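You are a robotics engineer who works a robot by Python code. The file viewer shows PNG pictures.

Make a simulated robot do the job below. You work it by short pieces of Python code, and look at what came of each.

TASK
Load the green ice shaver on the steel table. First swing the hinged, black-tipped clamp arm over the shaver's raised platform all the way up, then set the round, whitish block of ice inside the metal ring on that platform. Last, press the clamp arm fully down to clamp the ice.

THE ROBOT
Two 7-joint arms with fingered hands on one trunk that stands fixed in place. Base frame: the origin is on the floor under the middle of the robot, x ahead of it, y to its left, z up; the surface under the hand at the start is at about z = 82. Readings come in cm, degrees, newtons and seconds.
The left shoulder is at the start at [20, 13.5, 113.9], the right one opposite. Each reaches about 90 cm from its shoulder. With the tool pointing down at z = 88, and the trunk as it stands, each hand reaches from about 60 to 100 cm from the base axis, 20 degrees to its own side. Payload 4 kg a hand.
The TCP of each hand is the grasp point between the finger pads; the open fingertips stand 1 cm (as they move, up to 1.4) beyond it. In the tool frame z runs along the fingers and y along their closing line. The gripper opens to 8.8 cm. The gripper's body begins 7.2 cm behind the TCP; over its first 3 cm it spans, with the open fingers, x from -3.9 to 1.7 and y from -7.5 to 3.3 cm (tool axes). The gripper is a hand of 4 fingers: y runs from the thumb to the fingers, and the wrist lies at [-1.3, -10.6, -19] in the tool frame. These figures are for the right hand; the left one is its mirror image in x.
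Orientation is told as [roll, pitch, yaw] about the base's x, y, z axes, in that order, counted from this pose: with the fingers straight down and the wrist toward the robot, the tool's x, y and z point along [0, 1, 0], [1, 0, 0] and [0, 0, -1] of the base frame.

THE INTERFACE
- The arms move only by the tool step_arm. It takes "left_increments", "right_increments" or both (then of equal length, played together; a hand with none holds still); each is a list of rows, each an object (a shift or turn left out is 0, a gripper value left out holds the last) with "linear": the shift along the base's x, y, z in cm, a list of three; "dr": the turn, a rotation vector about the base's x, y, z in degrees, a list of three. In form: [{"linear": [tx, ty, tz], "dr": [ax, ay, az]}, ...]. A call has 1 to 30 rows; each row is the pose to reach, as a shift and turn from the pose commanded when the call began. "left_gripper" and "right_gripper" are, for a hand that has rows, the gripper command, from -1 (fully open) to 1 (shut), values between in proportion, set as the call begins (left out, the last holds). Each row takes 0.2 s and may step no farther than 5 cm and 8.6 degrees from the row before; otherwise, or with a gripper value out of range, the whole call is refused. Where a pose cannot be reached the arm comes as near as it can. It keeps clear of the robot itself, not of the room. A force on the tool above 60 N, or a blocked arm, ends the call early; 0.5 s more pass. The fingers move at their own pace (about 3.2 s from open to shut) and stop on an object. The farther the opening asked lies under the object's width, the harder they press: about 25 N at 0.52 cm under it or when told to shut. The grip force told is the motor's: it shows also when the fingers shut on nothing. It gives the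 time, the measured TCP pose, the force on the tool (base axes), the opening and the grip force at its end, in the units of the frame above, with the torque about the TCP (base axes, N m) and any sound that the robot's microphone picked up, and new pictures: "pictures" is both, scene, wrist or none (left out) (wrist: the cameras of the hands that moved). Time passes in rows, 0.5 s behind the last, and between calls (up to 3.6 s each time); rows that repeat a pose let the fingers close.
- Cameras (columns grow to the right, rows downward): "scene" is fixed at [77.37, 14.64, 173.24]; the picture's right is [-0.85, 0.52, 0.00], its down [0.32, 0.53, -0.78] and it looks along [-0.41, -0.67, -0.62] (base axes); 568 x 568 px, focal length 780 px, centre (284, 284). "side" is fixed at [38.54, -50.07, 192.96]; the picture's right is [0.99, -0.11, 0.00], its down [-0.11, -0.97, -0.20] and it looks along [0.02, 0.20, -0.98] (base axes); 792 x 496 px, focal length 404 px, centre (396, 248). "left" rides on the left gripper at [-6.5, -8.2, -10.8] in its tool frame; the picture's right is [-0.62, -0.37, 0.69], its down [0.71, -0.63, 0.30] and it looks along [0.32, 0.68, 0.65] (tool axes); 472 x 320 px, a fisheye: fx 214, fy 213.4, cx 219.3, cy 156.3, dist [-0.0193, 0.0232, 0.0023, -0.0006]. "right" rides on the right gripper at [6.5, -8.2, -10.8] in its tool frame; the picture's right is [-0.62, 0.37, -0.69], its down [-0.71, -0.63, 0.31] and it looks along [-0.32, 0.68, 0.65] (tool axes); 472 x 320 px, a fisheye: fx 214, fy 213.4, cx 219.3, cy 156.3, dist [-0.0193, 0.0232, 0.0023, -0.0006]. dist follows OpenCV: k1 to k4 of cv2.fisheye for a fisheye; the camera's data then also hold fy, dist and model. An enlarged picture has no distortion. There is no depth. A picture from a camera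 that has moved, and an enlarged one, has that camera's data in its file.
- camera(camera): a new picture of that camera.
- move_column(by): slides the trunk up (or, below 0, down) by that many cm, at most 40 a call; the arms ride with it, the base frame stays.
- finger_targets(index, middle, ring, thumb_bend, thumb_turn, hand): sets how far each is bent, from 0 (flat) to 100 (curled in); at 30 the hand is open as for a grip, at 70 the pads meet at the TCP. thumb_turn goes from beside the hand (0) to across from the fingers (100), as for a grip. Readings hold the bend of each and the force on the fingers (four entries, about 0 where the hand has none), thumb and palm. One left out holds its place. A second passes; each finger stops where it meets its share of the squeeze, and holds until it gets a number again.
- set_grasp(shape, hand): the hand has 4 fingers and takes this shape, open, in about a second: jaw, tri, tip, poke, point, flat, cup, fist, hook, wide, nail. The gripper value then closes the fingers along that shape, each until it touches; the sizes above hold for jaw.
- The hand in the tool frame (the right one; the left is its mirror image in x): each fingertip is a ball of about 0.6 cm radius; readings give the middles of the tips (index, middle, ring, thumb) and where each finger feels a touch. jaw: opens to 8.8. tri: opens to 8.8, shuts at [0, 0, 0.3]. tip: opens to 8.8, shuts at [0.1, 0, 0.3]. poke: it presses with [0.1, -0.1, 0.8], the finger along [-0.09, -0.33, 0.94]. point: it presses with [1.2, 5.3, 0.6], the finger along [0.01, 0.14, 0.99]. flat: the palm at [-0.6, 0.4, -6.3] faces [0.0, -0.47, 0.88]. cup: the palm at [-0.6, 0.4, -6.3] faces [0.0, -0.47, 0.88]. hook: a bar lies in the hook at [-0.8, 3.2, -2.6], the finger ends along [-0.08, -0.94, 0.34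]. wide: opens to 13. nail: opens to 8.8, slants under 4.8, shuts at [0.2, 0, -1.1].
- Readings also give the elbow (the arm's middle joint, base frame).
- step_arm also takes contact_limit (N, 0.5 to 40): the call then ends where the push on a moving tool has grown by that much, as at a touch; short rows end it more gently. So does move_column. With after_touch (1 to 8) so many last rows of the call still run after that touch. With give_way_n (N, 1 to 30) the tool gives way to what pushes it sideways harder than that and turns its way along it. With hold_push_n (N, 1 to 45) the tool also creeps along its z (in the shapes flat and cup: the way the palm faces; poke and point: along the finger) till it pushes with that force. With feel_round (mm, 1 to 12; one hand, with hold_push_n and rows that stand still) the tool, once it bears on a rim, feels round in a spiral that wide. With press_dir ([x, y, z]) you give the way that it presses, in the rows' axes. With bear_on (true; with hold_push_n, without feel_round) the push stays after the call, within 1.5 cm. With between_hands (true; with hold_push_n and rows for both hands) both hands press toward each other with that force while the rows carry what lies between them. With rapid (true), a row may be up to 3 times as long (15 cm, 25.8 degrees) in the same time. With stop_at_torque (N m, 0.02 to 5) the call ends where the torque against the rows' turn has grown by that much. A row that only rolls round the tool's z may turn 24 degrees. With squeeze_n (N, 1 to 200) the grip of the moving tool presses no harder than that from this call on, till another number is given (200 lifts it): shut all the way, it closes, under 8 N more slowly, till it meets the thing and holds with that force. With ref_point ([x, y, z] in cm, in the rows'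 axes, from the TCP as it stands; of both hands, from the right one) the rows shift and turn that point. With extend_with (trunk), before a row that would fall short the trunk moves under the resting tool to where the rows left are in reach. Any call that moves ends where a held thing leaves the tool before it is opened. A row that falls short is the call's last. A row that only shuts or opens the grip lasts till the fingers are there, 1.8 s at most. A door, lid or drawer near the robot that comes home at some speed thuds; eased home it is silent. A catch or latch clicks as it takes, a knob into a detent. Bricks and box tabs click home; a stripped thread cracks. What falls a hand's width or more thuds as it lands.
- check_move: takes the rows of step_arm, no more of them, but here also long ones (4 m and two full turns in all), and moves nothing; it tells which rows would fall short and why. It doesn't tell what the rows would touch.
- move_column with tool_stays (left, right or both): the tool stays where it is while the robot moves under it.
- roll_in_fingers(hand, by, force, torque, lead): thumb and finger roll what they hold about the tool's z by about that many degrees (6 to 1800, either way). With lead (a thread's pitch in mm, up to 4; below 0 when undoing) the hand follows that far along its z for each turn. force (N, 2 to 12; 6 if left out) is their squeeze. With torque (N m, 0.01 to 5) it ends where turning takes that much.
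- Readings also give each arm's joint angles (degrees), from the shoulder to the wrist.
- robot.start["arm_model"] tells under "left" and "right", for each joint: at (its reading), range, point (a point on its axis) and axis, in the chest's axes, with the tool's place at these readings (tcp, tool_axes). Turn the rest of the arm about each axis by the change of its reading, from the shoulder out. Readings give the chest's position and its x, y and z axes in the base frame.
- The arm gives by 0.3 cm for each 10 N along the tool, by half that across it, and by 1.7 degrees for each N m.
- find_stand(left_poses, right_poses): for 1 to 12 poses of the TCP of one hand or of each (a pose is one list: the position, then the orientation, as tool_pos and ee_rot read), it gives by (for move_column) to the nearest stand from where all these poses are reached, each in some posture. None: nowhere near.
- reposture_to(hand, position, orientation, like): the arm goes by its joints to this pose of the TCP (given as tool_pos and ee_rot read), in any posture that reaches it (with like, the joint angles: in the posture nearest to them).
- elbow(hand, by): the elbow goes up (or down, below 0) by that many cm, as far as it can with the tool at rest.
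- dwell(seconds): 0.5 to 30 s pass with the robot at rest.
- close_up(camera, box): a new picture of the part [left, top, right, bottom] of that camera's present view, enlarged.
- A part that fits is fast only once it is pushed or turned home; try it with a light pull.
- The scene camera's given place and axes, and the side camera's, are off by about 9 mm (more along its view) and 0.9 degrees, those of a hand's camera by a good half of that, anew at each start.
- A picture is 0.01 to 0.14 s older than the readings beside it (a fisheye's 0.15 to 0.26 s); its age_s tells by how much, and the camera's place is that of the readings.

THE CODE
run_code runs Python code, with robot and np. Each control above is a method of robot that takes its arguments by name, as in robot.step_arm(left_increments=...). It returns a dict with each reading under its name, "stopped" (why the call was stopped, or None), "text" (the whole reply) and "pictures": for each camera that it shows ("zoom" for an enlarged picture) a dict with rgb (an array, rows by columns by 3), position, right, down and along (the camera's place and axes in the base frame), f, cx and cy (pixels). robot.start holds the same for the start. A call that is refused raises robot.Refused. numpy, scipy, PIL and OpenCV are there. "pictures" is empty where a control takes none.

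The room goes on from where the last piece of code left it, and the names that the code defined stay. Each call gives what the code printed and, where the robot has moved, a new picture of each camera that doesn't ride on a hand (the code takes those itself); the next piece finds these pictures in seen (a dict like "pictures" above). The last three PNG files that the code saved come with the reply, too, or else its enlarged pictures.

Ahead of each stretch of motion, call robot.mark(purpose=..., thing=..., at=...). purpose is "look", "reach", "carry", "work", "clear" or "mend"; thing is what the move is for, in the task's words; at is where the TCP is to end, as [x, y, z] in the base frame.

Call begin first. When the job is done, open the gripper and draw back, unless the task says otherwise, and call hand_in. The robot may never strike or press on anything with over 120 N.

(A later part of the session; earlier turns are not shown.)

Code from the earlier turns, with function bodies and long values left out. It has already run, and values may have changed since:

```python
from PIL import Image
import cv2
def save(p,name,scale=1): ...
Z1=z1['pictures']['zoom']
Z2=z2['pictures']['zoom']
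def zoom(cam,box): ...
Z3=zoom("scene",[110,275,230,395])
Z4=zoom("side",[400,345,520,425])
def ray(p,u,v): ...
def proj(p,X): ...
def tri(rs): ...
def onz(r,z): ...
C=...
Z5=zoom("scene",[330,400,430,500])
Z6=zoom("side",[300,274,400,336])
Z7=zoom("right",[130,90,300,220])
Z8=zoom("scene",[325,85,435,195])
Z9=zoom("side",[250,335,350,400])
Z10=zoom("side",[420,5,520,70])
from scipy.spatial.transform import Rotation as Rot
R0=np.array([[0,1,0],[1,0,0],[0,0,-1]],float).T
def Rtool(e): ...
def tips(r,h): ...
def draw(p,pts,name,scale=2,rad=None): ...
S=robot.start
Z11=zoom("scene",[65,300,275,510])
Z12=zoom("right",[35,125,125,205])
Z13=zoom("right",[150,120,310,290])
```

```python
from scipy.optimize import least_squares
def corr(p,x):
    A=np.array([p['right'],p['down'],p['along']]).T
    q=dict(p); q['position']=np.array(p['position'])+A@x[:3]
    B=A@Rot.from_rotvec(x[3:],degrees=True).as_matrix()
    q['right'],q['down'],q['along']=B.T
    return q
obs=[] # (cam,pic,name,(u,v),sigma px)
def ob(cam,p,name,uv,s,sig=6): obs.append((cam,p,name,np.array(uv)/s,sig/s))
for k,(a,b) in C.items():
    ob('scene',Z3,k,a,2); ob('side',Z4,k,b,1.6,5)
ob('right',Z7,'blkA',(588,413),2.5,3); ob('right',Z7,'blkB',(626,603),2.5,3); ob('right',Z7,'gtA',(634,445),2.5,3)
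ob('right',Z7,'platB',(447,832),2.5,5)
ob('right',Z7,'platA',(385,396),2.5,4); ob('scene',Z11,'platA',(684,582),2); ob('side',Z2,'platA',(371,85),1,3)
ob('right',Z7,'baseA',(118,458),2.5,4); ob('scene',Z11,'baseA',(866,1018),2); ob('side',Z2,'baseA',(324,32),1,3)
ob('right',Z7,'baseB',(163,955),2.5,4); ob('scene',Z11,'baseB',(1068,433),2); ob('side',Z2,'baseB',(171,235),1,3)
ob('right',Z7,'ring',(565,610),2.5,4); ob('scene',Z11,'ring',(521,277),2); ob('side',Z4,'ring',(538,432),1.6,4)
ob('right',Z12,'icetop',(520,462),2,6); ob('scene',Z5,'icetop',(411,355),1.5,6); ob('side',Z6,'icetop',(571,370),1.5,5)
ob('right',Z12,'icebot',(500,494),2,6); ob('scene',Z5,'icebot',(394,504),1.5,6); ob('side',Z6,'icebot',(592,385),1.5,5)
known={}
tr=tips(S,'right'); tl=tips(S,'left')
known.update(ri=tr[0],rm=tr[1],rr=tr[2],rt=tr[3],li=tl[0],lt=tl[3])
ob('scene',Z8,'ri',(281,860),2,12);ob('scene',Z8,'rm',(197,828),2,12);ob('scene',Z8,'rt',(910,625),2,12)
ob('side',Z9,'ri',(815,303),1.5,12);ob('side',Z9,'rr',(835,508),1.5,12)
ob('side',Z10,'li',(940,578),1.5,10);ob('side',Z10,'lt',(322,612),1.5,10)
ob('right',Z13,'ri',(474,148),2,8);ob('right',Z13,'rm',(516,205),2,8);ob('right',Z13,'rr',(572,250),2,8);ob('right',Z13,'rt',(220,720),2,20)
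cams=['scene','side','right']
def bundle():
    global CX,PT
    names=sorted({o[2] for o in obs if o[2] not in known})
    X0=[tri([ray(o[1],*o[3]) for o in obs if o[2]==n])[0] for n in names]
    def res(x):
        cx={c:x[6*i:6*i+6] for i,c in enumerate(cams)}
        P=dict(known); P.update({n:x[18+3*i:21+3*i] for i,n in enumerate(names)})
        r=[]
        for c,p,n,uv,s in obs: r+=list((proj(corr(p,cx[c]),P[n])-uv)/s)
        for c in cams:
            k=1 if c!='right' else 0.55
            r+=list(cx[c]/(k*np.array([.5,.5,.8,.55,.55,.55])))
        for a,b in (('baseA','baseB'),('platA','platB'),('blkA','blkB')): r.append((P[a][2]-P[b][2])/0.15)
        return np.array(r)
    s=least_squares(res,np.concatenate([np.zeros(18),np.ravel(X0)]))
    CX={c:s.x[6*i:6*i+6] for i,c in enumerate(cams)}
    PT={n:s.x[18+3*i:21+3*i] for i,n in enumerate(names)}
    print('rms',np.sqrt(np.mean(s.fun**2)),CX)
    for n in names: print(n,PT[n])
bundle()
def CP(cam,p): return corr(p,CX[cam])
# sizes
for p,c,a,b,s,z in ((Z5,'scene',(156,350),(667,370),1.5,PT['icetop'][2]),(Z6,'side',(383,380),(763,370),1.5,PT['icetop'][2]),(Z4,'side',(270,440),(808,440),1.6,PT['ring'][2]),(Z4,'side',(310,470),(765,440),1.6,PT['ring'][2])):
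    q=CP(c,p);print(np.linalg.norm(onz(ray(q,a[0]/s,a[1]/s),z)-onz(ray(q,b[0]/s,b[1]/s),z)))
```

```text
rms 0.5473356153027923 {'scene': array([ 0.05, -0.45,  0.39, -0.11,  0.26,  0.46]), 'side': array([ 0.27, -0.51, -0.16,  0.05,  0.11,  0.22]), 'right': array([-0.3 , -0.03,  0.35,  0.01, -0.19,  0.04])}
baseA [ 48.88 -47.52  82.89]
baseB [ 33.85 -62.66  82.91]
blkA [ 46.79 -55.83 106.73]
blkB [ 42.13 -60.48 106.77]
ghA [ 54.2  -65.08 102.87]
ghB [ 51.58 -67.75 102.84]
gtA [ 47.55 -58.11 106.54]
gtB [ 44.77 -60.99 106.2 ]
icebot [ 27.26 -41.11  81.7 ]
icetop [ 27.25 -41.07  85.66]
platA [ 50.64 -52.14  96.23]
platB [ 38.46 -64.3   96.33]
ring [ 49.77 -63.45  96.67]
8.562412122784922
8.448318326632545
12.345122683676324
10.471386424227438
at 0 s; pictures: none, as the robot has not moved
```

```python
O=np.array([49.77,-63.45,0]); U=np.array([1,-1,0])/2**.5; V=np.array([1,1,0])/2**.5; W=np.array([0,0,1.])
MS=np.array([U,V,W])
def toS(X): return (np.asarray(X)-O)@MS.T
def toB(s): return O+np.asarray(s,float)@MS
for n in PT: print(n,toS(PT[n]))
Rr=Rtool(S['right_ee_rot']);pr=np.array(S['right_tool_pos'])
for n,a,b in (('thIP',(941,530),(304,620)),('iDIP',(364,779),(498,116)),('iPIP',(432,618),(575,88)),('thMCP',(868,345),(560,560)),('thtip',(912,625),(225,730))):
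    X,e=tri([ray(CP('scene',Z8),a[0]/2,a[1]/2),ray(CP('right',Z13),b[0]/2,b[1]/2)]);print(n,Rr.T@(X-pr),e)
def T3(*a):
    X,e=tri([ray(CP(c,p),uv[0]/s,uv[1]/s) for c,p,uv,s in a]);return toS(X),e
print('beam top front A',T3(('scene',Z1,(90,385),1),('side',Z4,(1046,340),1.6),('right',Z7,(853,308),2.5)))
print('beam bot front A',T3(('scene',Z1,(98,435),1),('side',Z4,(1010,303),1.6),('right',Z7,(787,340),2.5)))
print('arch top',T3(('scene',Z1,(112,194),1),('side',Z4,(930,760),1.6)))
print('knob',T3(('scene',Z1,(381,160),1),('side',Z2,(222,447),1)))
print('crank',T3(('scene',Z1,(368,195),1),('side',Z2,(253,396),1)))
print('hub',T3(('scene',Z1,(218,175),1),('side',Z2,(368,487),1)))
def box(u0,u1,v0,v1,z0,z1,n=12):
    P=[]
    for t in np.linspace(0,1,n):
        for a in (0,1):
            for b in (0,1):
                P+= [[u0+(u1-u0)*t,(v0,v1)[a],(z0,z1)[b]],[(u0,u1)[a],v0+(v1-v0)*t,(z0,z1)[b]],[(u0,u1)[a],(v0,v1)[b],z0+(z1-z0)*t]]
    return np.array(P)
H=np.array([4.2,0,102.3])
def armpt(r,n,th,v=0,H_=None):
    h=H if H_ is None else H_
    t=np.radians(th); return h+np.array([-r*np.cos(t)+n*np.sin(t),v,r*np.sin(t)+n*np.cos(t)])
def armmodel(th):
    return np.array([armpt(r,n,th,v) for r,v,n in np.concatenate([box(0,10.3,-2,2,-.6,.6),box(10.1,12.6,-3.5,3.5,-.45,.45)])])
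A=toB(armmodel(19.5))
draw(CP('scene',Z3),A,'a.png',2);draw(CP('side',Z4),A,'b.png',1.6)
Z14=zoom('right',[195,115,250,170]);draw(CP('right',Z14),A,'c.png',2)
```

```text
baseA [-11.89  10.64  82.89]
baseB [-11.82 -10.7   82.91]
blkA [ -7.5    3.28 106.73]
blkB [ -7.5   -3.31 106.77]
ghA [  4.28   1.98 102.87]
ghB [  4.32  -1.76 102.84]
gtA [ -5.35   2.2  106.54]
gtB [ -5.28  -1.79 106.2 ]
icebot [-31.72  -0.12  81.7 ]
icetop [-31.75  -0.09  85.66]
platA [-7.38  8.61 96.23]
platB [-7.4  -8.6  96.33]
ring [ 0.    0.   96.67]
thIP [ 0.92 -4.49 -1.81] [0.07, 0.07]
iDIP [ 1.15  4.29 -1.12] [0.03, 0.03]
iPIP [ 1.34  3.57 -3.1 ] [0.0, 0.0]
thMCP [ 0.32 -3.55 -4.3 ] [0.08, 0.08]
thtip [-0.13 -5.16  0.2 ] [0.04, 0.04]
beam top front A (array([  4.31,   7.96, 110.44]), [0.04, 0.07, 0.06])
beam bot front A (array([  4.22,   8.2 , 107.32]), [0.1, 0.09, 0.09])
arch top (array([  5.47,   0.32, 116.21]), [0.06, 0.06])
knob (array([ -2.8 , -15.51, 109.02]), [0.02, 0.02])
crank (array([ -3.13, -11.99, 109.06]), [0.05, 0.05])
hub (array([  5.56, -11.68, 109.28]), [0.07, 0.07])
at 0 s; pictures: a.png, b.png, c.png
```

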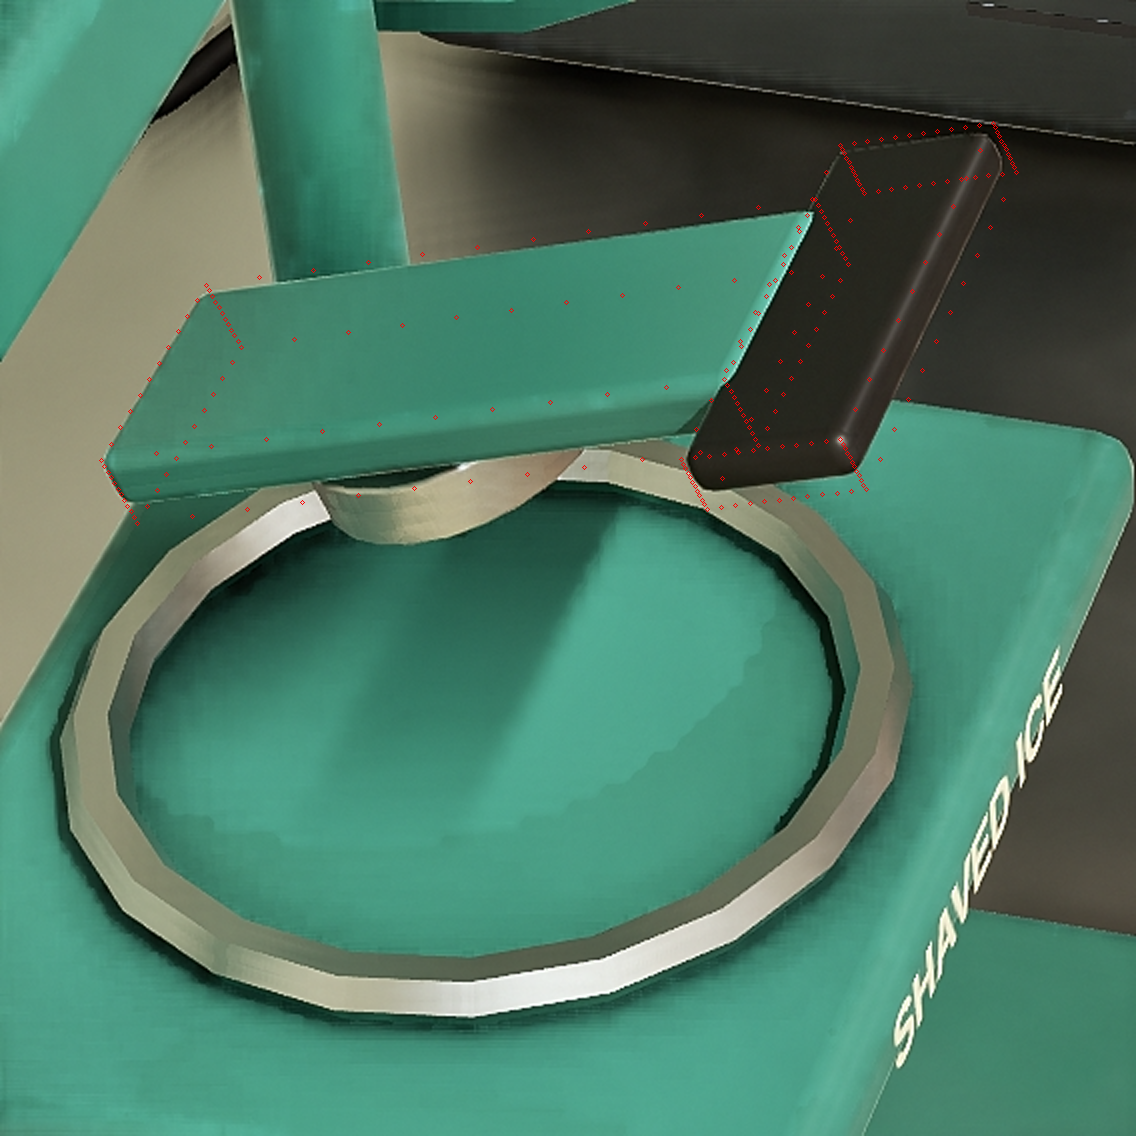

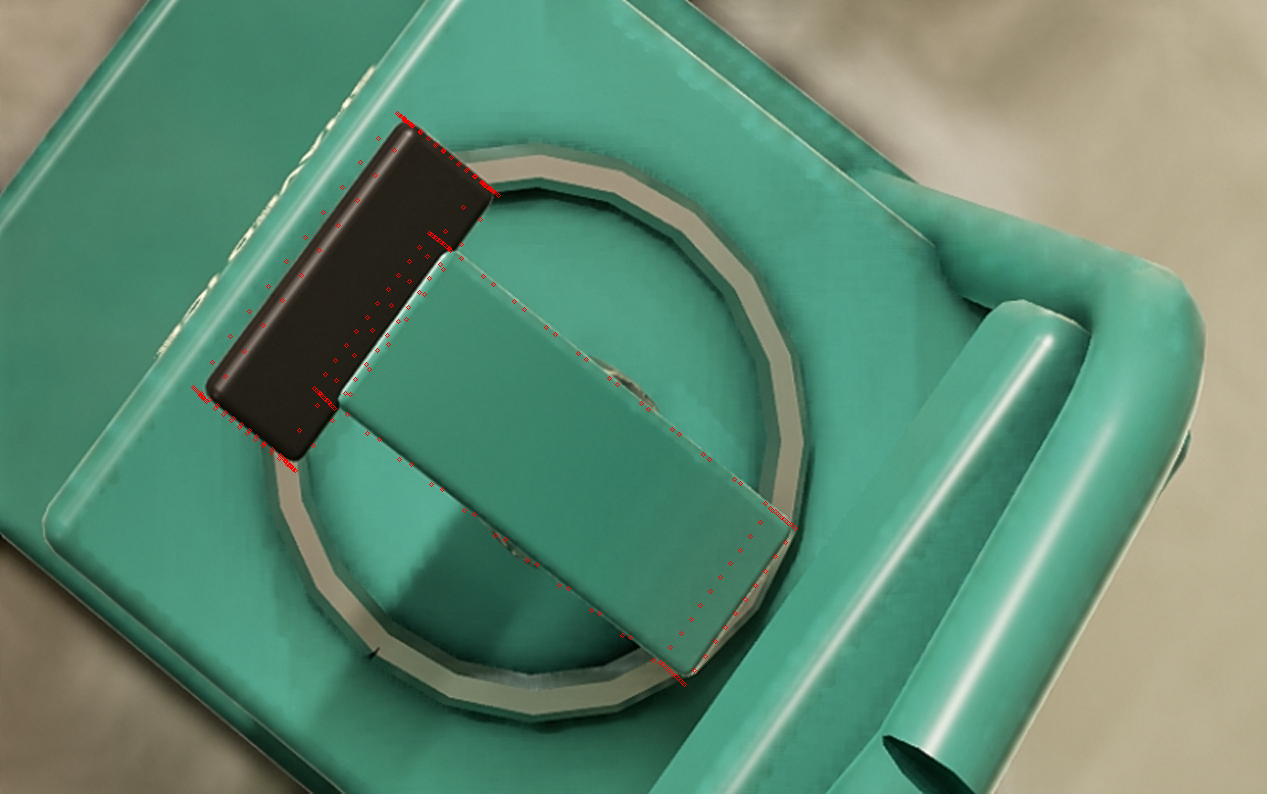

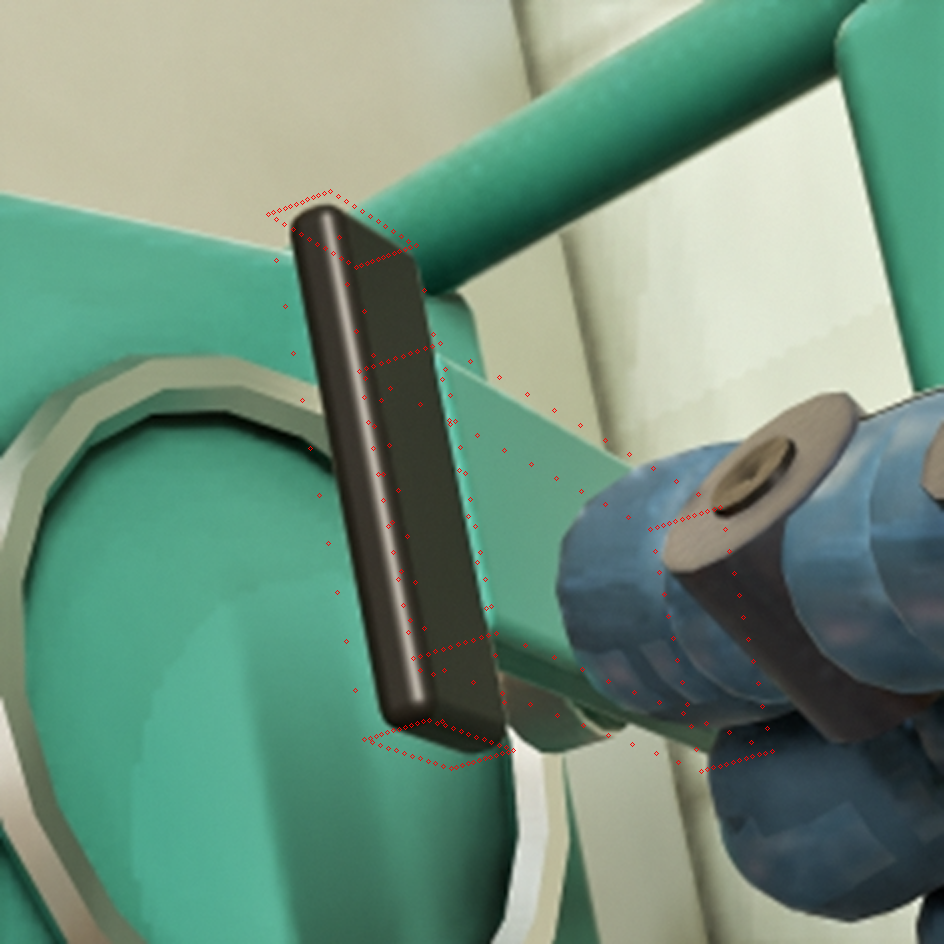

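```python
AM=S['arm_model']['right']
def fk(q,chest):
    R=np.eye(3);t=np.zeros(3);pts=[]
    for i in range(7):
        p=np.array(AM['point'][i]);a=np.array(AM['axis'][i]);a=a/np.linalg.norm(a)
        pts.append(R@p+t+chest)
        Ri=Rot.from_rotvec(a*np.radians(q[i]-AM['at'][i])).as_matrix()
        t=t+R@(p-Ri@p);R=R@Ri
    return R@np.array(AM['tcp'])+t+chest,R@np.array(AM['tool_axes']).T,np.array(pts)
lo,hi=np.array(AM['range']).T
def ik(p,R,q0,chest):
    def f(q):
        a,b,_=fk(q,chest)
        return np.concatenate([a-p,Rot.from_matrix(b@R.T).as_rotvec(degrees=True)*.5,(q-q0)*.01])
    s=least_squares(f,np.clip(q0,lo+1.1,hi-1.1),bounds=(lo+1,hi-1));return s.x,np.linalg.norm(s.fun[:6])
def Rs(pitch,spin,yaw=0):
    # spin: direction of tool y with the tool straight down, measured from u (90: +v); then tipped so that z points forward, 'pitch' below level
    return Rot.from_rotvec(W*yaw,degrees=True).as_matrix()@Rot.from_rotvec(-V*(90-pitch),degrees=True).as_matrix()@Rtool([0,0,spin-45])
from scipy.spatial.transform import Slerp
def simpath(way,q,chest,n=8):
    p0,R0_,_=fk(q,chest)
    for name,p,R in way:
        sl=Slerp([0,1],Rot.from_matrix([R0_,R]));w=0
        for t in np.linspace(0,1,n+1)[1:]:
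            q,e=ik(p0+(p-p0)*t,sl(t).as_matrix(),q,chest);w=max(w,e)
        pts=fk(q,chest)[2]
        print(name,q.round(0),round(w,2),'elbow',pts[3].round(0),'wristS',toS(pts[5]).round(0));p0,R0_=p,R
q0=np.array(S['right_joint angles']);ch=np.array(S['chest position'])
for spin in (90,-90):
  for dz in (0,12):
    print(spin,dz)
    simpath([('lift0',toB([-7,0,104.5]),Rs(38,spin)),('lift1',toB([2,0,113.5]),Rs(38,spin)),('back',toB([-20,0,108]),Rs(50,spin)),('ice',toB([-31.7,0,84.5]),Rs(62,spin)),('up',toB([-20,0,102]),Rs(62,spin)),('ring',toB([0,0,99]),Rs(62,spin))],q0,ch+[0,0,dz])
```

```text
90 0
lift0 [ 123.   52.   62.  112.   32.   26. -171.] 1.31 elbow [  7. -40. 135.] wristS [-20. -11. 118.]
lift1 [ 111.   47.   58.   93.   31.   36. -158.] 0.57 elbow [ 13. -40. 137.] wristS [-12. -11. 126.]
back [ 123.   23.   44.  122.   45.   50. -171.] 3.38 elbow [ 13. -29. 146.] wristS [-28. -11. 125.]
ice [ 123.   56.   34.  132.   19.   19. -171.] 4.98 elbow [  4. -41. 131.] wristS [-34. -10. 103.]
up [ 122.   32.   43.  125.   37.   42. -167.] 4.32 elbow [ 11. -33. 143.] wristS [-28. -11. 119.]
ring [  93.   52.   33.   87.   29.   46. -147.] 0.0 elbow [ 21. -44. 134.] wristS [ -8. -11. 116.]
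90 12
lift0 [ 123.   73.   60.  112.   14.   15. -171.] 1.49 elbow [  4. -45. 135.] wristS [-20. -10. 117.]
lift1 [ 113.   64.   61.   97.   19.   25. -161.] 0.13 elbow [ 10. -45. 140.] wristS [-12. -11. 126.]
back [ 123.   47.   48.  124.   31.   29. -171.] 4.3 elbow [  7. -38. 149.] wristS [-27. -10. 125.]
ice [ 123.   78.   29.  122.    7.   10. -171.] 4.49 elbow [  2. -45. 131.] wristS [-35.  -9. 103.]
up [ 122.   54.   43.  124.   26.   24. -168.] 3.71 elbow [  6. -41. 145.] wristS [-28. -11. 119.]
ring [  93.   67.   34.   85.   24.   37. -152.] 0.0 elbow [ 20. -48. 138.] wristS [ -8. -11. 116.]
-90 0
lift0 [ -5.  60. -74. 134. 163.  27. -38.] 0.1 elbow [ 52. -14. 131.] wristS [-23.  11. 115.]
lift1 [  1.  45. -69. 113. 153.   4. -40.] 0.0 elbow [ 47. -17. 138.] wristS [-14.  11. 124.]
back [-19.  39. -89. 146. 145.  13. -48.] 2.08 elbow [ 42.  -9. 142.] wristS [-31.  10. 123.]
ice [-11.  99. -51. 146. 163.  42. -15.] 7.54 elbow [ 55. -10. 106.] wristS [-35.  11.  97.]
up [-13.  71. -91. 146. 110.  38.  -6.] 6.78 elbow [ 54.  -9. 126.] wristS [-30.  11. 118.]
ring [  1.  79. -82. 107.  85.  34.  36.] 0.01 elbow [ 55. -18. 121.] wristS [-10.  11. 115.]
-90 12
lift0 [ -7.  92. -71. 130. 163.  38.  -8.] 0.24 elbow [ 56. -13. 123.] wristS [-23.  11. 115.]
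lift1 [ -0.  74. -74. 115. 144.  22.  -7.] 0.0 elbow [ 55. -17. 135.] wristS [-14.  11. 124.]
back [ -9.  80. -75. 146. 145.  40. -15.] 3.04 elbow [ 56. -11. 131.] wristS [-30.  11. 122.]
ice [-29. 117. -40. 142. 163.  45.  11.] 3.64 elbow [ 48.  -0. 107.] wristS [-39.  12. 102.]
up [-14. 102. -77. 145. 132.  54.   4.] 1.6 elbow [ 55.  -9. 118.] wristS [-30.  11. 118.]
ring [  1.  97. -79. 104. 104.  36.  36.] 0.01 elbow [ 56. -18. 121.] wristS [-10.  11. 115.]
at 0 s; pictures: none, as the robot has not moved
```

```python
def ik(p,R,q0,chest):
    def f(q):
        a,b,_=fk(q,chest)
        m=np.minimum(q-lo,hi-q)
        return np.concatenate([a-p,Rot.from_matrix(b@R.T).as_rotvec(degrees=True)*.5,(q-q0)*.01,np.maximum(0,25-m)*.02])
    s=least_squares(f,np.clip(q0,lo+1.1,hi-1.1),bounds=(lo+1,hi-1));return s.x,np.linalg.norm(s.fun[:6])
def row(p0,R0_,p,R): return {'linear':[float(x) for x in (p-p0)],'dr':[float(x) for x in Rot.from_matrix(R@R0_.T).as_rotvec(degrees=True)]}
plans={}
for nm,spin,pit,yl,yi,yr in (('pro',90,52,-25,-35,-20),('hs',-90,62,45,85,35),('hs2',-90,62,60,110,40)):
    plans[nm]=[('lift0',toB([-7,0,104.5]),Rs(38,spin,yl)),('lift1',toB([2,0,113.5]),Rs(38,spin,yl)),('back',toB([-20,0,108]),Rs(50,spin,(yl+yi)/2)),('ice',toB([-31.7,0,84.5]),Rs(pit,spin,yi)),('up',toB([-18,0,102]),Rs(pit,spin,(yi+yr)/2)),('ring',toB([0,0,99]),Rs(pit,spin,yr))]
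plans['def']=[('lift0',toB([-7,0,104.5]),Rs(25,0,15)),('lift1',toB([2,0,113.5]),Rs(35,0,15)),('back',toB([-20,0,108]),Rs(65,-20,30))]+plans['hs'][3:]
for nm,pl in plans.items():
    for dz in (0,14):
        print('--',nm,dz); simpath(pl,q0,ch+[0,0,dz],6)
    try: print(robot.check_move(right_increments=[row(pr,Rr,p,R) for _,p,R in pl])['text'])
    except Exception as e: print(e)
```

```text
-- pro 0
lift0 [123.  46.  63. 128. -30. -15. -91.] 2.4 elbow [  8. -38. 138.] wristS [-24.  -3. 117.]
lift1 [117.  47.  71. 107. -47.   4. -68.] 0.04 elbow [ 11. -39. 138.] wristS [-15.  -4. 126.]
back [101.   8.  17. 142. -87. -41. -15.] 0.11 elbow [ 19. -22. 149.] wristS [-35.  -4. 123.]
ice [101.  60.  -5. 146. -65. -65. -76.] 3.75 elbow [ 14. -46. 129.] wristS [-46.  -5.  99.]
up [ 89.  20.   7. 140. -79. -42. -27.] 3.06 elbow [ 21. -30. 146.] wristS [-32.  -4. 118.]
ring [ 78.  41.   9. 105. -94. -35.  -5.] 0.01 elbow [ 26. -39. 139.] wristS [-14.  -6. 115.]
-- pro 14
lift0 [109.  61.  41. 125. -39. -32. -94.] 1.87 elbow [ 11. -45. 143.] wristS [-24.  -4. 117.]
lift1 [100.  50.  42. 111. -50. -20. -66.] 0.01 elbow [ 17. -43. 149.] wristS [-15.  -4. 126.]
back [101.  37.  18. 144. -57. -43. -61.] 0.02 elbow [ 16. -38. 155.] wristS [-35.  -4. 123.]
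ice [100.  85.  -3. 133. -54. -72. -89.] 0.03 elbow [ 13. -49. 128.] wristS [-47.  -3. 100.]
up [ 91.  47.   9. 137. -57. -47. -61.] 0.01 elbow [ 20. -43. 150.] wristS [-32.  -4. 118.]
ring [ 82.  60.  15. 101. -79. -31. -31.] 0.01 elbow [ 25. -46. 143.] wristS [-14.  -6. 115.]
right hand would fall short: row 3, 4, 5, 6 (row 3: joint 6, 7 at its end (1 is at the shoulder); short by 5.3 cm and 3.0 degrees; another posture of the arm reaches the last pose; with extend_with the robot looks for a place from which the rows are in reach)
right fingertips at the last pose, as now bent (base frame): [[54.0, -61.2, 98.5], [54.6, -62.2, 99.3], [54.9, -63.0, 100.4], [45.1, -65.7, 98.9]]
-- hs 0
lift0 [ 70.  29.  -6. 130. 137.  45. -97.] 0.02 elbow [ 27. -33. 144.] wristS [-26.  -4. 115.]
lift1 [ 71.  26.   2. 111. 122.  26. -74.] 0.01 elbow [ 26. -31. 145.] wristS [-17.  -4. 124.]
back [ 85.  14.  -6. 138.  94.  45. -89.] 0.02 elbow [ 21. -26. 148.] wristS [-35.  -7. 122.]
ice [  91.   55.  -15.  141.  106.   60. -153.] 0.03 elbow [ 19. -45. 132.] wristS [-43.  -9. 101.]
up [  76.   19.   -6.  140.  121.   33. -112.] 0.02 elbow [ 23. -28. 147.] wristS [-32.  -3. 118.]
ring [ 33.  42. -35. 114. 145.  18. -84.] 0.02 elbow [ 41. -30. 139.] wristS [-14.   3. 115.]
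-- hs 14
lift0 [  74.   52.   -1.  126.  148.   59. -113.] 0.02 elbow [ 28. -43. 147.] wristS [-26.  -4. 115.]
lift1 [ 64.  43.  -7. 113. 143.  42. -94.] 0.01 elbow [ 32. -38. 152.] wristS [-17.  -4. 124.]
back [  75.   41.  -17.  139.  117.   61. -118.] 0.02 elbow [ 26. -39. 153.] wristS [-35.  -7. 122.]
ice [  76.   85.  -25.  125.  120.   81. -153.] 0.02 elbow [ 27. -49. 128.] wristS [-43.  -9. 101.]
up [  61.   49.  -22.  138.  139.   59. -126.] 0.01 elbow [ 33. -40. 149.] wristS [-32.  -3. 118.]
ring [ 24.  70. -47. 110. 153.  37. -70.] 0.03 elbow [ 51. -30. 138.] wristS [-14.   3. 115.]
every row is in reach
right fingertips at the last pose, as now bent (base frame): [[49.3, -68.4, 99.1], [48.1, -68.3, 98.3], [46.8, -68.1, 97.9], [50.6, -58.6, 98.9]]
-- hs2 0
lift0 [ 77.  32.  -3. 122. 113.  49. -87.] 0.01 elbow [ 25. -35. 142.] wristS [-24.  -8. 115.]
lift1 [ 72.  30.  -2. 103.  96.  39. -59.] 0.01 elbow [ 26. -34. 143.] wristS [-15.  -8. 124.]
back [ 85.  20.  -9. 127.  74.  58. -86.] 0.01 elbow [ 21. -29. 147.] wristS [-32. -12. 122.]
ice [  94.   53.   -8.  131.   78.   50. -145.] 0.01 elbow [ 17. -44. 133.] wristS [-38. -13. 101.]
up [  83.   22.   -2.  134.   97.   37. -104.] 0.01 elbow [ 22. -30. 146.] wristS [-31.  -7. 118.]
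ring [ 42.  39. -25. 113. 146.  19. -94.] 0.02 elbow [ 38. -32. 140.] wristS [-14.   2. 115.]
-- hs2 14
lift0 [  81.   54.    1.  118.  125.   55. -108.] 0.01 elbow [ 25. -44. 146.] wristS [-24.  -8. 115.]
lift1 [ 77.  46.   5. 105. 116.  41. -87.] 0.0 elbow [ 27. -41. 150.] wristS [-15.  -8. 124.]
back [  88.   42.   -5.  128.   90.   55. -112.] 0.01 elbow [ 21. -40. 152.] wristS [-32. -12. 122.]
ice [  93.   77.   -8.  116.   89.   52. -156.] 0.02 elbow [ 18. -49. 132.] wristS [-38. -13. 101.]
up [  83.   47.   -2.  132.  122.   45. -136.] 0.01 elbow [ 23. -42. 150.] wristS [-31.  -7. 118.]
ring [ 35.  63. -34. 109. 156.  36. -91.] 0.03 elbow [ 46. -35. 142.] wristS [-14.   2. 115.]
every row is in reach
right fingertips at the last pose, as now bent (base frame): [[49.7, -68.4, 99.1], [48.5, -68.4, 98.3], [47.2, -68.3, 97.9], [50.1, -58.5, 98.9]]
-- def 0
lift0 [  71.   50.  -12.  127.  134.  106. -171.] 0.05 elbow [ 29. -42. 134.] wristS [-28.  -7. 103.]
lift1 [  50.   39.  -31.  114.  138.   82. -146.] 0.03 elbow [ 35. -34. 140.] wristS [-19.  -7. 116.]
back [  50.   18.  -46.  141.  103.   65. -139.] 0.02 elbow [ 27. -26. 147.] wristS [-36.  -7. 121.]
ice [  71.   63.  -34.  141.  108.   79. -147.] 0.02 elbow [ 29. -46. 128.] wristS [-43.  -9. 101.]
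up [  48.   23.  -37.  140.  116.   43. -103.] 0.02 elbow [ 30. -28. 146.] wristS [-32.  -3. 118.]
ring [ 32.  42. -37. 114. 142.  19. -80.] 0.02 elbow [ 41. -29. 139.] wristS [-14.   3. 115.]
-- def 14
lift0 [  67.   73.  -15.  113.  140.  114. -171.] 1.44 elbow [ 33. -47. 135.] wristS [-27.  -7. 104.]
lift1 [  55.   58.  -25.  111.  146.   93. -155.] 0.04 elbow [ 38. -41. 144.] wristS [-19.  -7. 116.]
back [  49.   55.  -46.  141.  122.   94. -154.] 0.02 elbow [ 38. -39. 147.] wristS [-36.  -7. 121.]
ice [  67.   90.  -31.  125.  124.   90. -147.] 0.03 elbow [ 32. -47. 125.] wristS [-43.  -9. 101.]
up [  52.   53.  -32.  138.  137.   65. -118.] 0.01 elbow [ 37. -39. 147.] wristS [-32.  -3. 118.]
ring [ 23.  72. -49. 110. 152.  38. -67.] 0.02 elbow [ 51. -30. 137.] wristS [-14.   3. 115.]
every row is in reach
right fingertips at the last pose, as now bent (base frame): [[49.3, -68.4, 99.1], [48.1, -68.3, 98.3], [46.8, -68.1, 97.9], [50.6, -58.6, 98.9]]
at 0 s; pictures: scene, side
```

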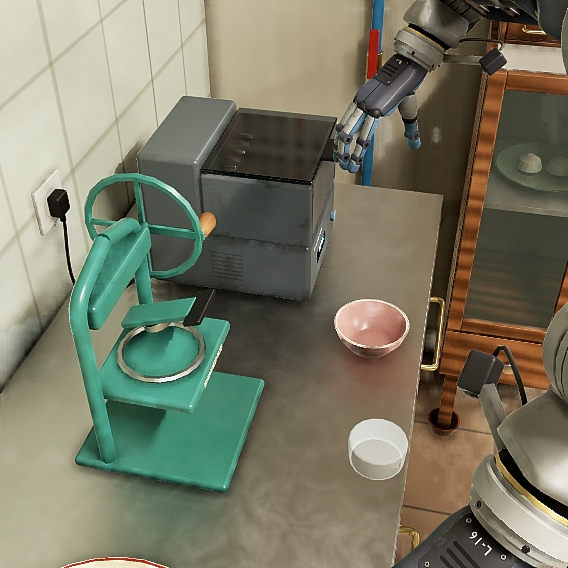

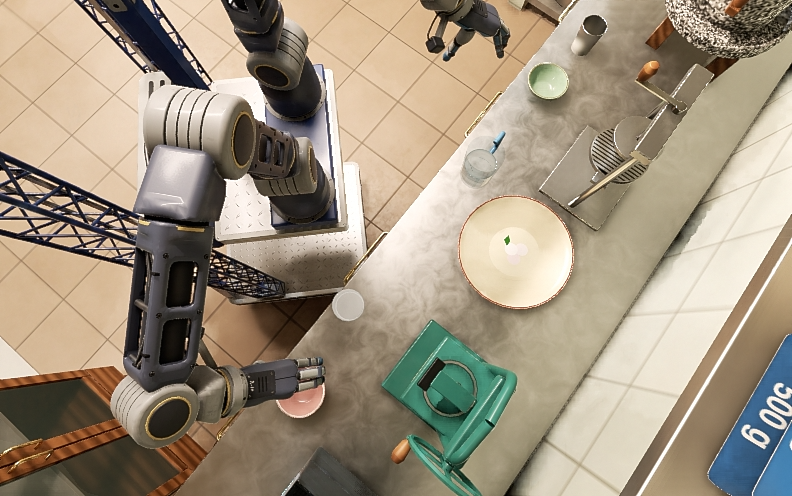

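```python
from scipy.interpolate import PchipInterpolator
cmd=[pr.copy(),Rr.copy()]
def smooth(way,vs=3.5,ws=7.0,ref=np.zeros(3),ease=True):
    """way: list of (point, R); point is where the tool-frame point ref goes. Returns TCP poses per row."""
    P=[cmd[0]+cmd[1]@ref]+[w[0] for w in way];Rm=[cmd[1]]+[w[1] for w in way]
    rv=np.array([Rot.from_matrix(R@cmd[1].T).as_rotvec() for R in Rm])
    d=[0]
    for i in range(1,len(P)):
        sp=way[i-1][2] if len(way[i-1])>2 else 1
        d.append(d[-1]+max(np.linalg.norm(P[i]-P[i-1])/vs,np.degrees(Rot.from_matrix(Rm[i]@Rm[i-1].T).magnitude())/ws,1e-3)/sp)
    f=PchipInterpolator(d,np.array(P));g=PchipInterpolator(d,rv)
    n=int(np.ceil(d[-1]))+(2 if ease else 0)
    w=np.ones(n)
    if ease and n>=4: w[0]=w[-1]=.35;w[1]=w[-2]=.75
    ts=np.cumsum(w)/w.sum()*d[-1]
    out=[]
    for t in ts:
        R=Rot.from_rotvec(g(t)).as_matrix()@cmd[1];out.append((f(t)-R@ref,R))
    return out
def rows_of(ps): return [row(cmd[0],cmd[1],p,R) for p,R in ps]
def check(ps,ref=np.zeros(3),show=True):
    L=[tuple(cmd)]+ps
    print(len(ps),'rows; max step',max(np.linalg.norm(a[0]-b[0]) for a,b in zip(L,L[1:])).round(2),max(np.degrees(Rot.from_matrix(a[1]@b[1].T).magnitude()) for a,b in zip(L,L[1:])).round(2))
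    if show: print(np.array([toS(p+R@ref) for p,R in ps]).round(1).tolist())
    print(robot.check_move(right_increments=rows_of(ps))['text'])
def run(ps,**kw):
    global last
    last=robot.step_arm(right_increments=rows_of(ps),**kw)
    if last['stopped'] or 'hold_push_n' in kw or 'give_way_n' in kw: cmd[:]=[np.array(last['right_tool_pos']),Rtool(last['right_ee_rot'])]
    else: cmd[:]=[ps[-1][0].copy(),ps[-1][1].copy()]
    print('\n'.join(l for l in last['text'].split('\n') if not l.startswith('left')))
    print('cmd',cmd[0],'tipsS',toS(tips(last,'right')).round(2).tolist(),'F_S',MS@np.array(last['right_ft_force']))
    return last
IDX=np.array([0.5,4.88,0.2])
RL=Rs(28,-90,48)
ps=smooth([(toB(armpt(17.5,-1.6,19.5)),Rs(32,-90,53)),(toB(armpt(11.2,-1.8,19.5)),RL,.45)],ref=IDX)
check(ps,IDX)
```

```text
20 rows; max step 2.36 10.33
[[-24.2, -9.1, 123.7], [-23.6, -8.5, 122.4], [-22.9, -7.8, 120.7], [-22.1, -7.1, 119.1], [-21.3, -6.4, 117.6], [-20.5, -5.7, 116.2], [-19.7, -5.0, 114.8], [-18.9, -4.3, 113.6], [-18.1, -3.7, 112.3], [-17.2, -3.0, 111.2], [-16.4, -2.4, 110.2], [-15.5, -1.8, 109.2], [-14.6, -1.2, 108.3], [-13.8, -0.6, 107.4], [-12.9, -0.0, 106.7], [-11.8, 0.3, 106.0], [-10.3, 0.4, 105.4], [-8.7, 0.2, 104.8], [-7.5, 0.1, 104.5], [-7.0, -0.0, 104.3]]
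every row is in reach
right fingertips at the last pose, as now bent (base frame): [[44.7, -58.6, 104.3], [44.1, -58.7, 103.0], [43.2, -58.8, 102.0], [43.9, -48.7, 103.9]]
at 0 s; pictures: scene, side
```

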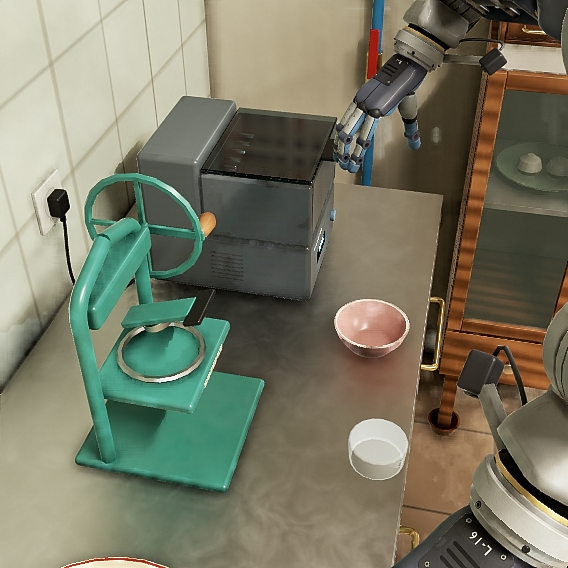

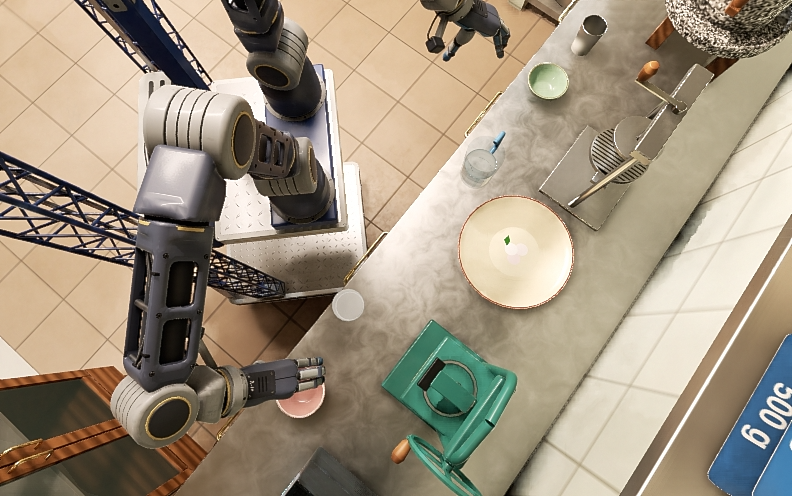

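```python
ps=smooth([(toB(armpt(17.5,-1.6,19.5)),Rs(32,-90,53)),(toB(armpt(11.2,-1.9,19.5)),RL,.4)],ref=IDX,ws=5.5)
check(ps,IDX,False)
robot.mark(purpose="reach",thing="black-tipped clamp arm",at=ps[-1][0].tolist())
r=run(ps,pictures="wrist")
Za=zoom('right',[185,110,275,200]);Zb=zoom('scene',[130,240,290,400])
pts=np.concatenate([A])
draw(CP('right',Za),pts,'a.png',2);draw(CP('scene',Zb),tips(r,'right'),'b.png',2,0.6);save(r['pictures']['right'],'c.png',2)
```

```text
25 rows; max step 1.76 8.01
every row is in reach
right fingertips at the last pose, as now bent (base frame): [[44.7, -58.6, 104.2], [44.1, -58.7, 103.0], [43.2, -58.7, 101.9], [43.9, -48.7, 103.8]]
t: 6.0
right_tool_pos: [43.97, -53.75, 103.92]
right_ee_rot: [61.9, -0.1, -87.3]
right_ft_force: [0.1, 0.7, 0.6]
right_moment: [0.04, 0.01, 0.0]
right_width: 8.76
right_grasp_force: 0.0
right_shape: jaw
right_bend: [30.0, 30.0, 30.0, 30.0, 97.0]
right_finger forces: [0.0, 0.0, 0.0, 0.0, 0.0, 0.1]
right_fingertips: [[0.5, 4.88, 0.21], [-1.02, 5.01, 0.33], [-2.32, 4.94, 0.01], [-0.03, -4.98, 0.15]]
right_joint angles: [76.7, 31.6, -2.2, 138.8, 136.0, 61.7, -99.8]
right_elbow: [24.94, -34.94, 142.69]
right joints allow a turn about the tool's z of: [40.0, -100.0]
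trunk travel left (down, up): [-59.4, 17.6]
chest position: [20.15, -0.07, 113.95]
chest axes: [[1.0, 0.0, -0.001], [0.0, 1.0, 0.0004], [0.001, -0.0004, 1.0]]
cmd [ 44.16 -53.65 103.9 ] tipsS [[-7.07, -0.21, 104.27], [-7.38, -0.76, 102.87], [-8.03, -1.37, 101.88], [-14.56, 6.2, 103.81]] F_S [-0.42  0.57  0.6 ]
at 6 s; pictures: scene, side, a.png, b.png, c.png
```

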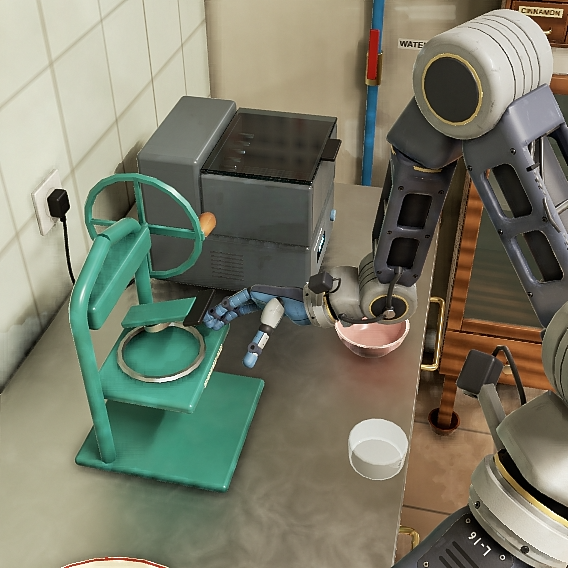

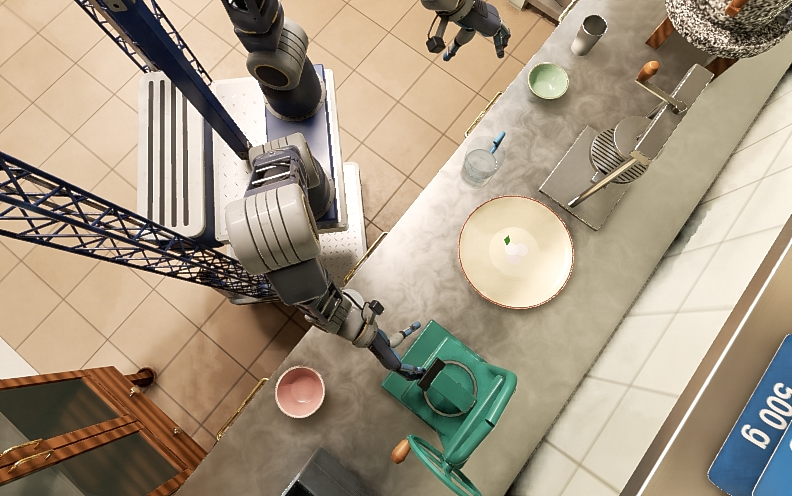

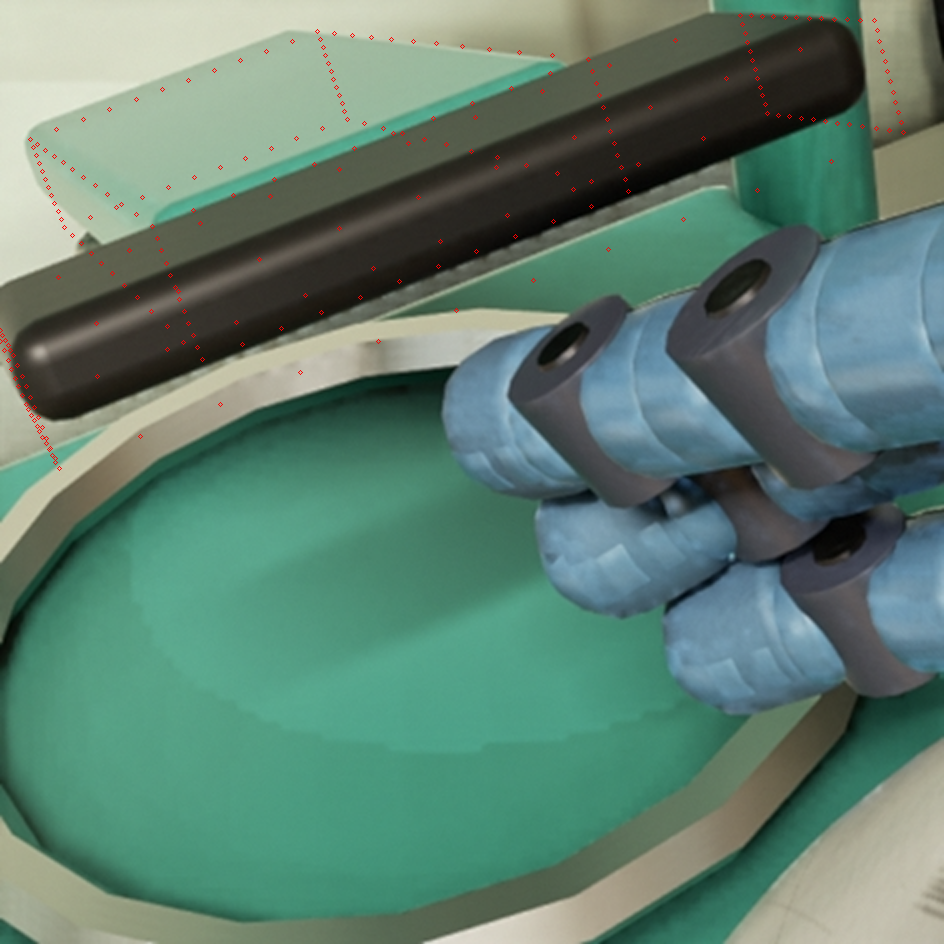

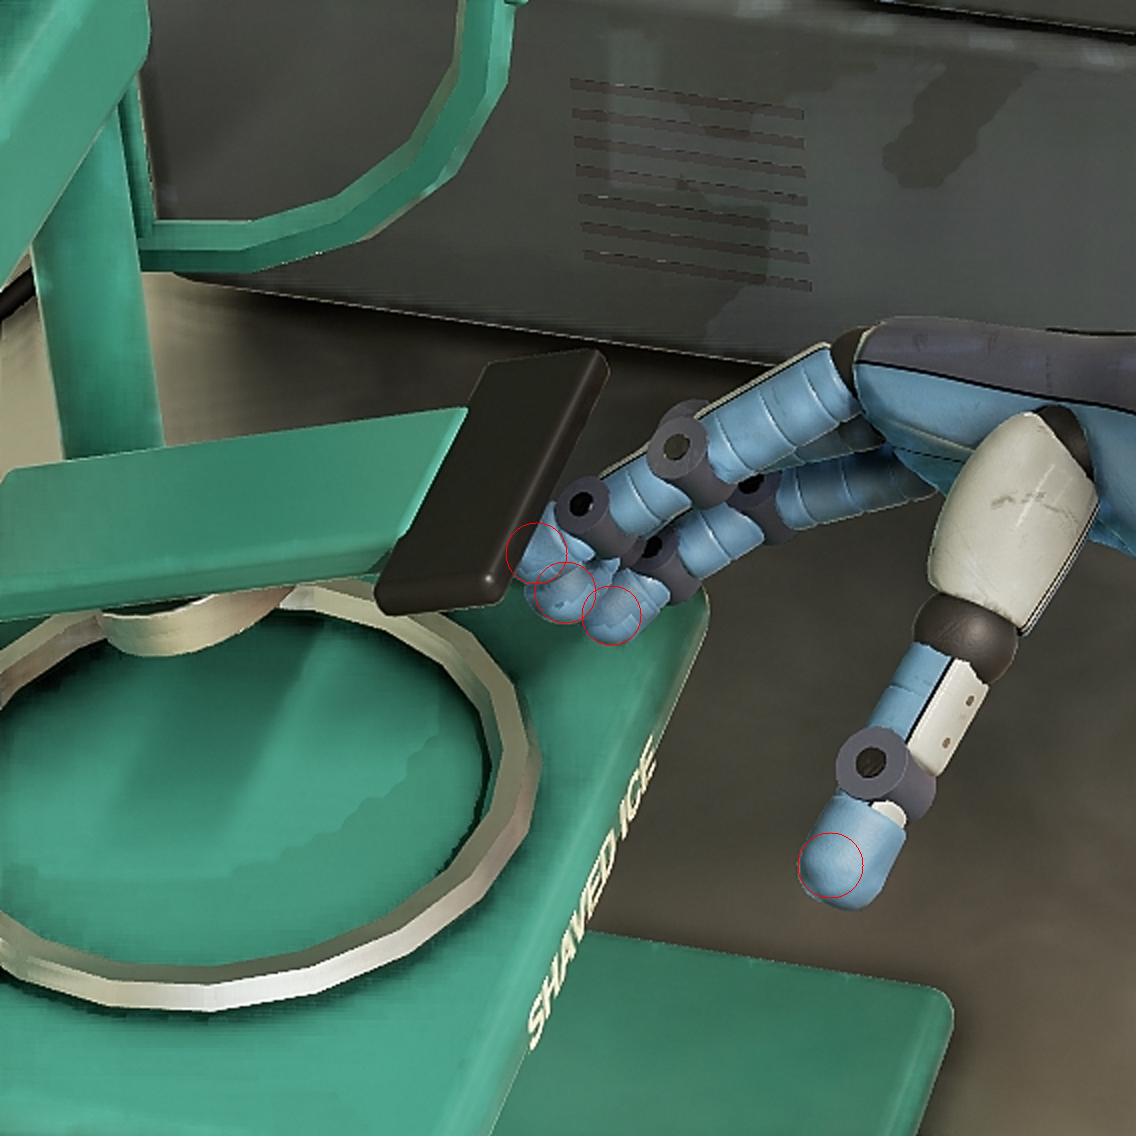

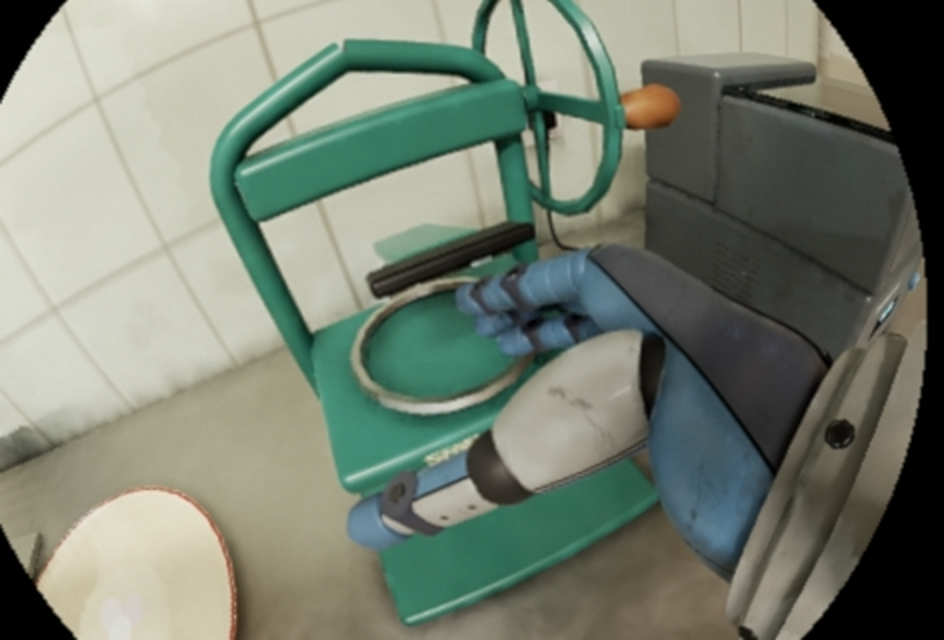

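```python
def fp(rr,n,th,R,v=0,ref=None):
    ref=IDX if ref is None else ref
    return (toB(armpt(rr,n,th,v))-R@ref,R)
def Rlift(th):
    t=(th-19.5)/(85-19.5); return Rs(28+22*t,-90,48+5*t)
ps=[fp(11.0,-1.55,19.5,RL),fp(10.8,-1.2,19.5,RL)]+[fp(10.8,-1.2,th,Rlift(th)) for th in np.linspace(21,58,18)]
check(ps,IDX,False)
robot.mark(purpose="work",thing="black-tipped clamp arm",at=ps[-1][0].tolist())
r=run(ps,contact_limit=7,pictures="wrist")
Za=zoom('right',[150,70,300,230]);Zb=zoom('scene',[80,220,240,380]);Zc=zoom("side",[400,345,520,425])
A2=toB(armmodel(58))
draw(CP('right',Za),A2,'a.png',2);draw(CP('scene',Zb),A2,'b.png',2);draw(CP('side',Zc),A2,'c.png',1.6)
```

```text
20 rows; max step 0.42 0.75
every row is in reach
right fingertips at the last pose, as now bent (base frame): [[47.8, -61.7, 110.8], [47.0, -61.9, 109.7], [45.9, -62.0, 108.8], [46.4, -51.9, 110.5]]
t: 10.5
right_tool_pos: [46.89, -56.9, 110.68]
right_ee_rot: [48.9, 0.0, -84.6]
right_ft_force: [-2.1, 1.3, -1.7]
right_moment: [0.05, 0.03, -0.09]
right_width: 8.66
right_grasp_force: 0.0
right_shape: jaw
right_bend: [30.0, 30.0, 30.0, 30.0, 97.0]
right_finger forces: [2.1, 0.0, 0.1, 0.0, 0.0, 0.0]
right_fingertips: [[0.57, 5.01, 0.2], [-1.02, 5.01, 0.33], [-2.32, 4.94, 0.01], [-0.03, -4.98, 0.15]]
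right_touch: [[0.92, 5.64, 0.54], -, -, -]
right_joint angles: [71.4, 18.9, -1.6, 127.8, 123.3, 34.4, -84.7]
right_elbow: [25.02, -27.76, 146.92]
right joints allow a turn about the tool's z of: [20.0, -140.0]
trunk travel left (down, up): [-59.4, 17.6]
chest position: [20.15, -0.06, 113.95]
chest axes: [[1.0, 0.0, -0.001], [0.0, 1.0, 0.0004], [0.001, -0.0004, 1.0]]
cmd [ 46.99 -56.85 110.58] tipsS [[-2.47, -0.19, 110.98], [-3.08, -0.92, 109.69], [-3.83, -1.72, 108.93], [-10.45, 5.84, 110.56]] F_S [-2.4  -0.57 -1.7 ]
at 10 s; pictures: scene, side, a.png, b.png, c.png
```

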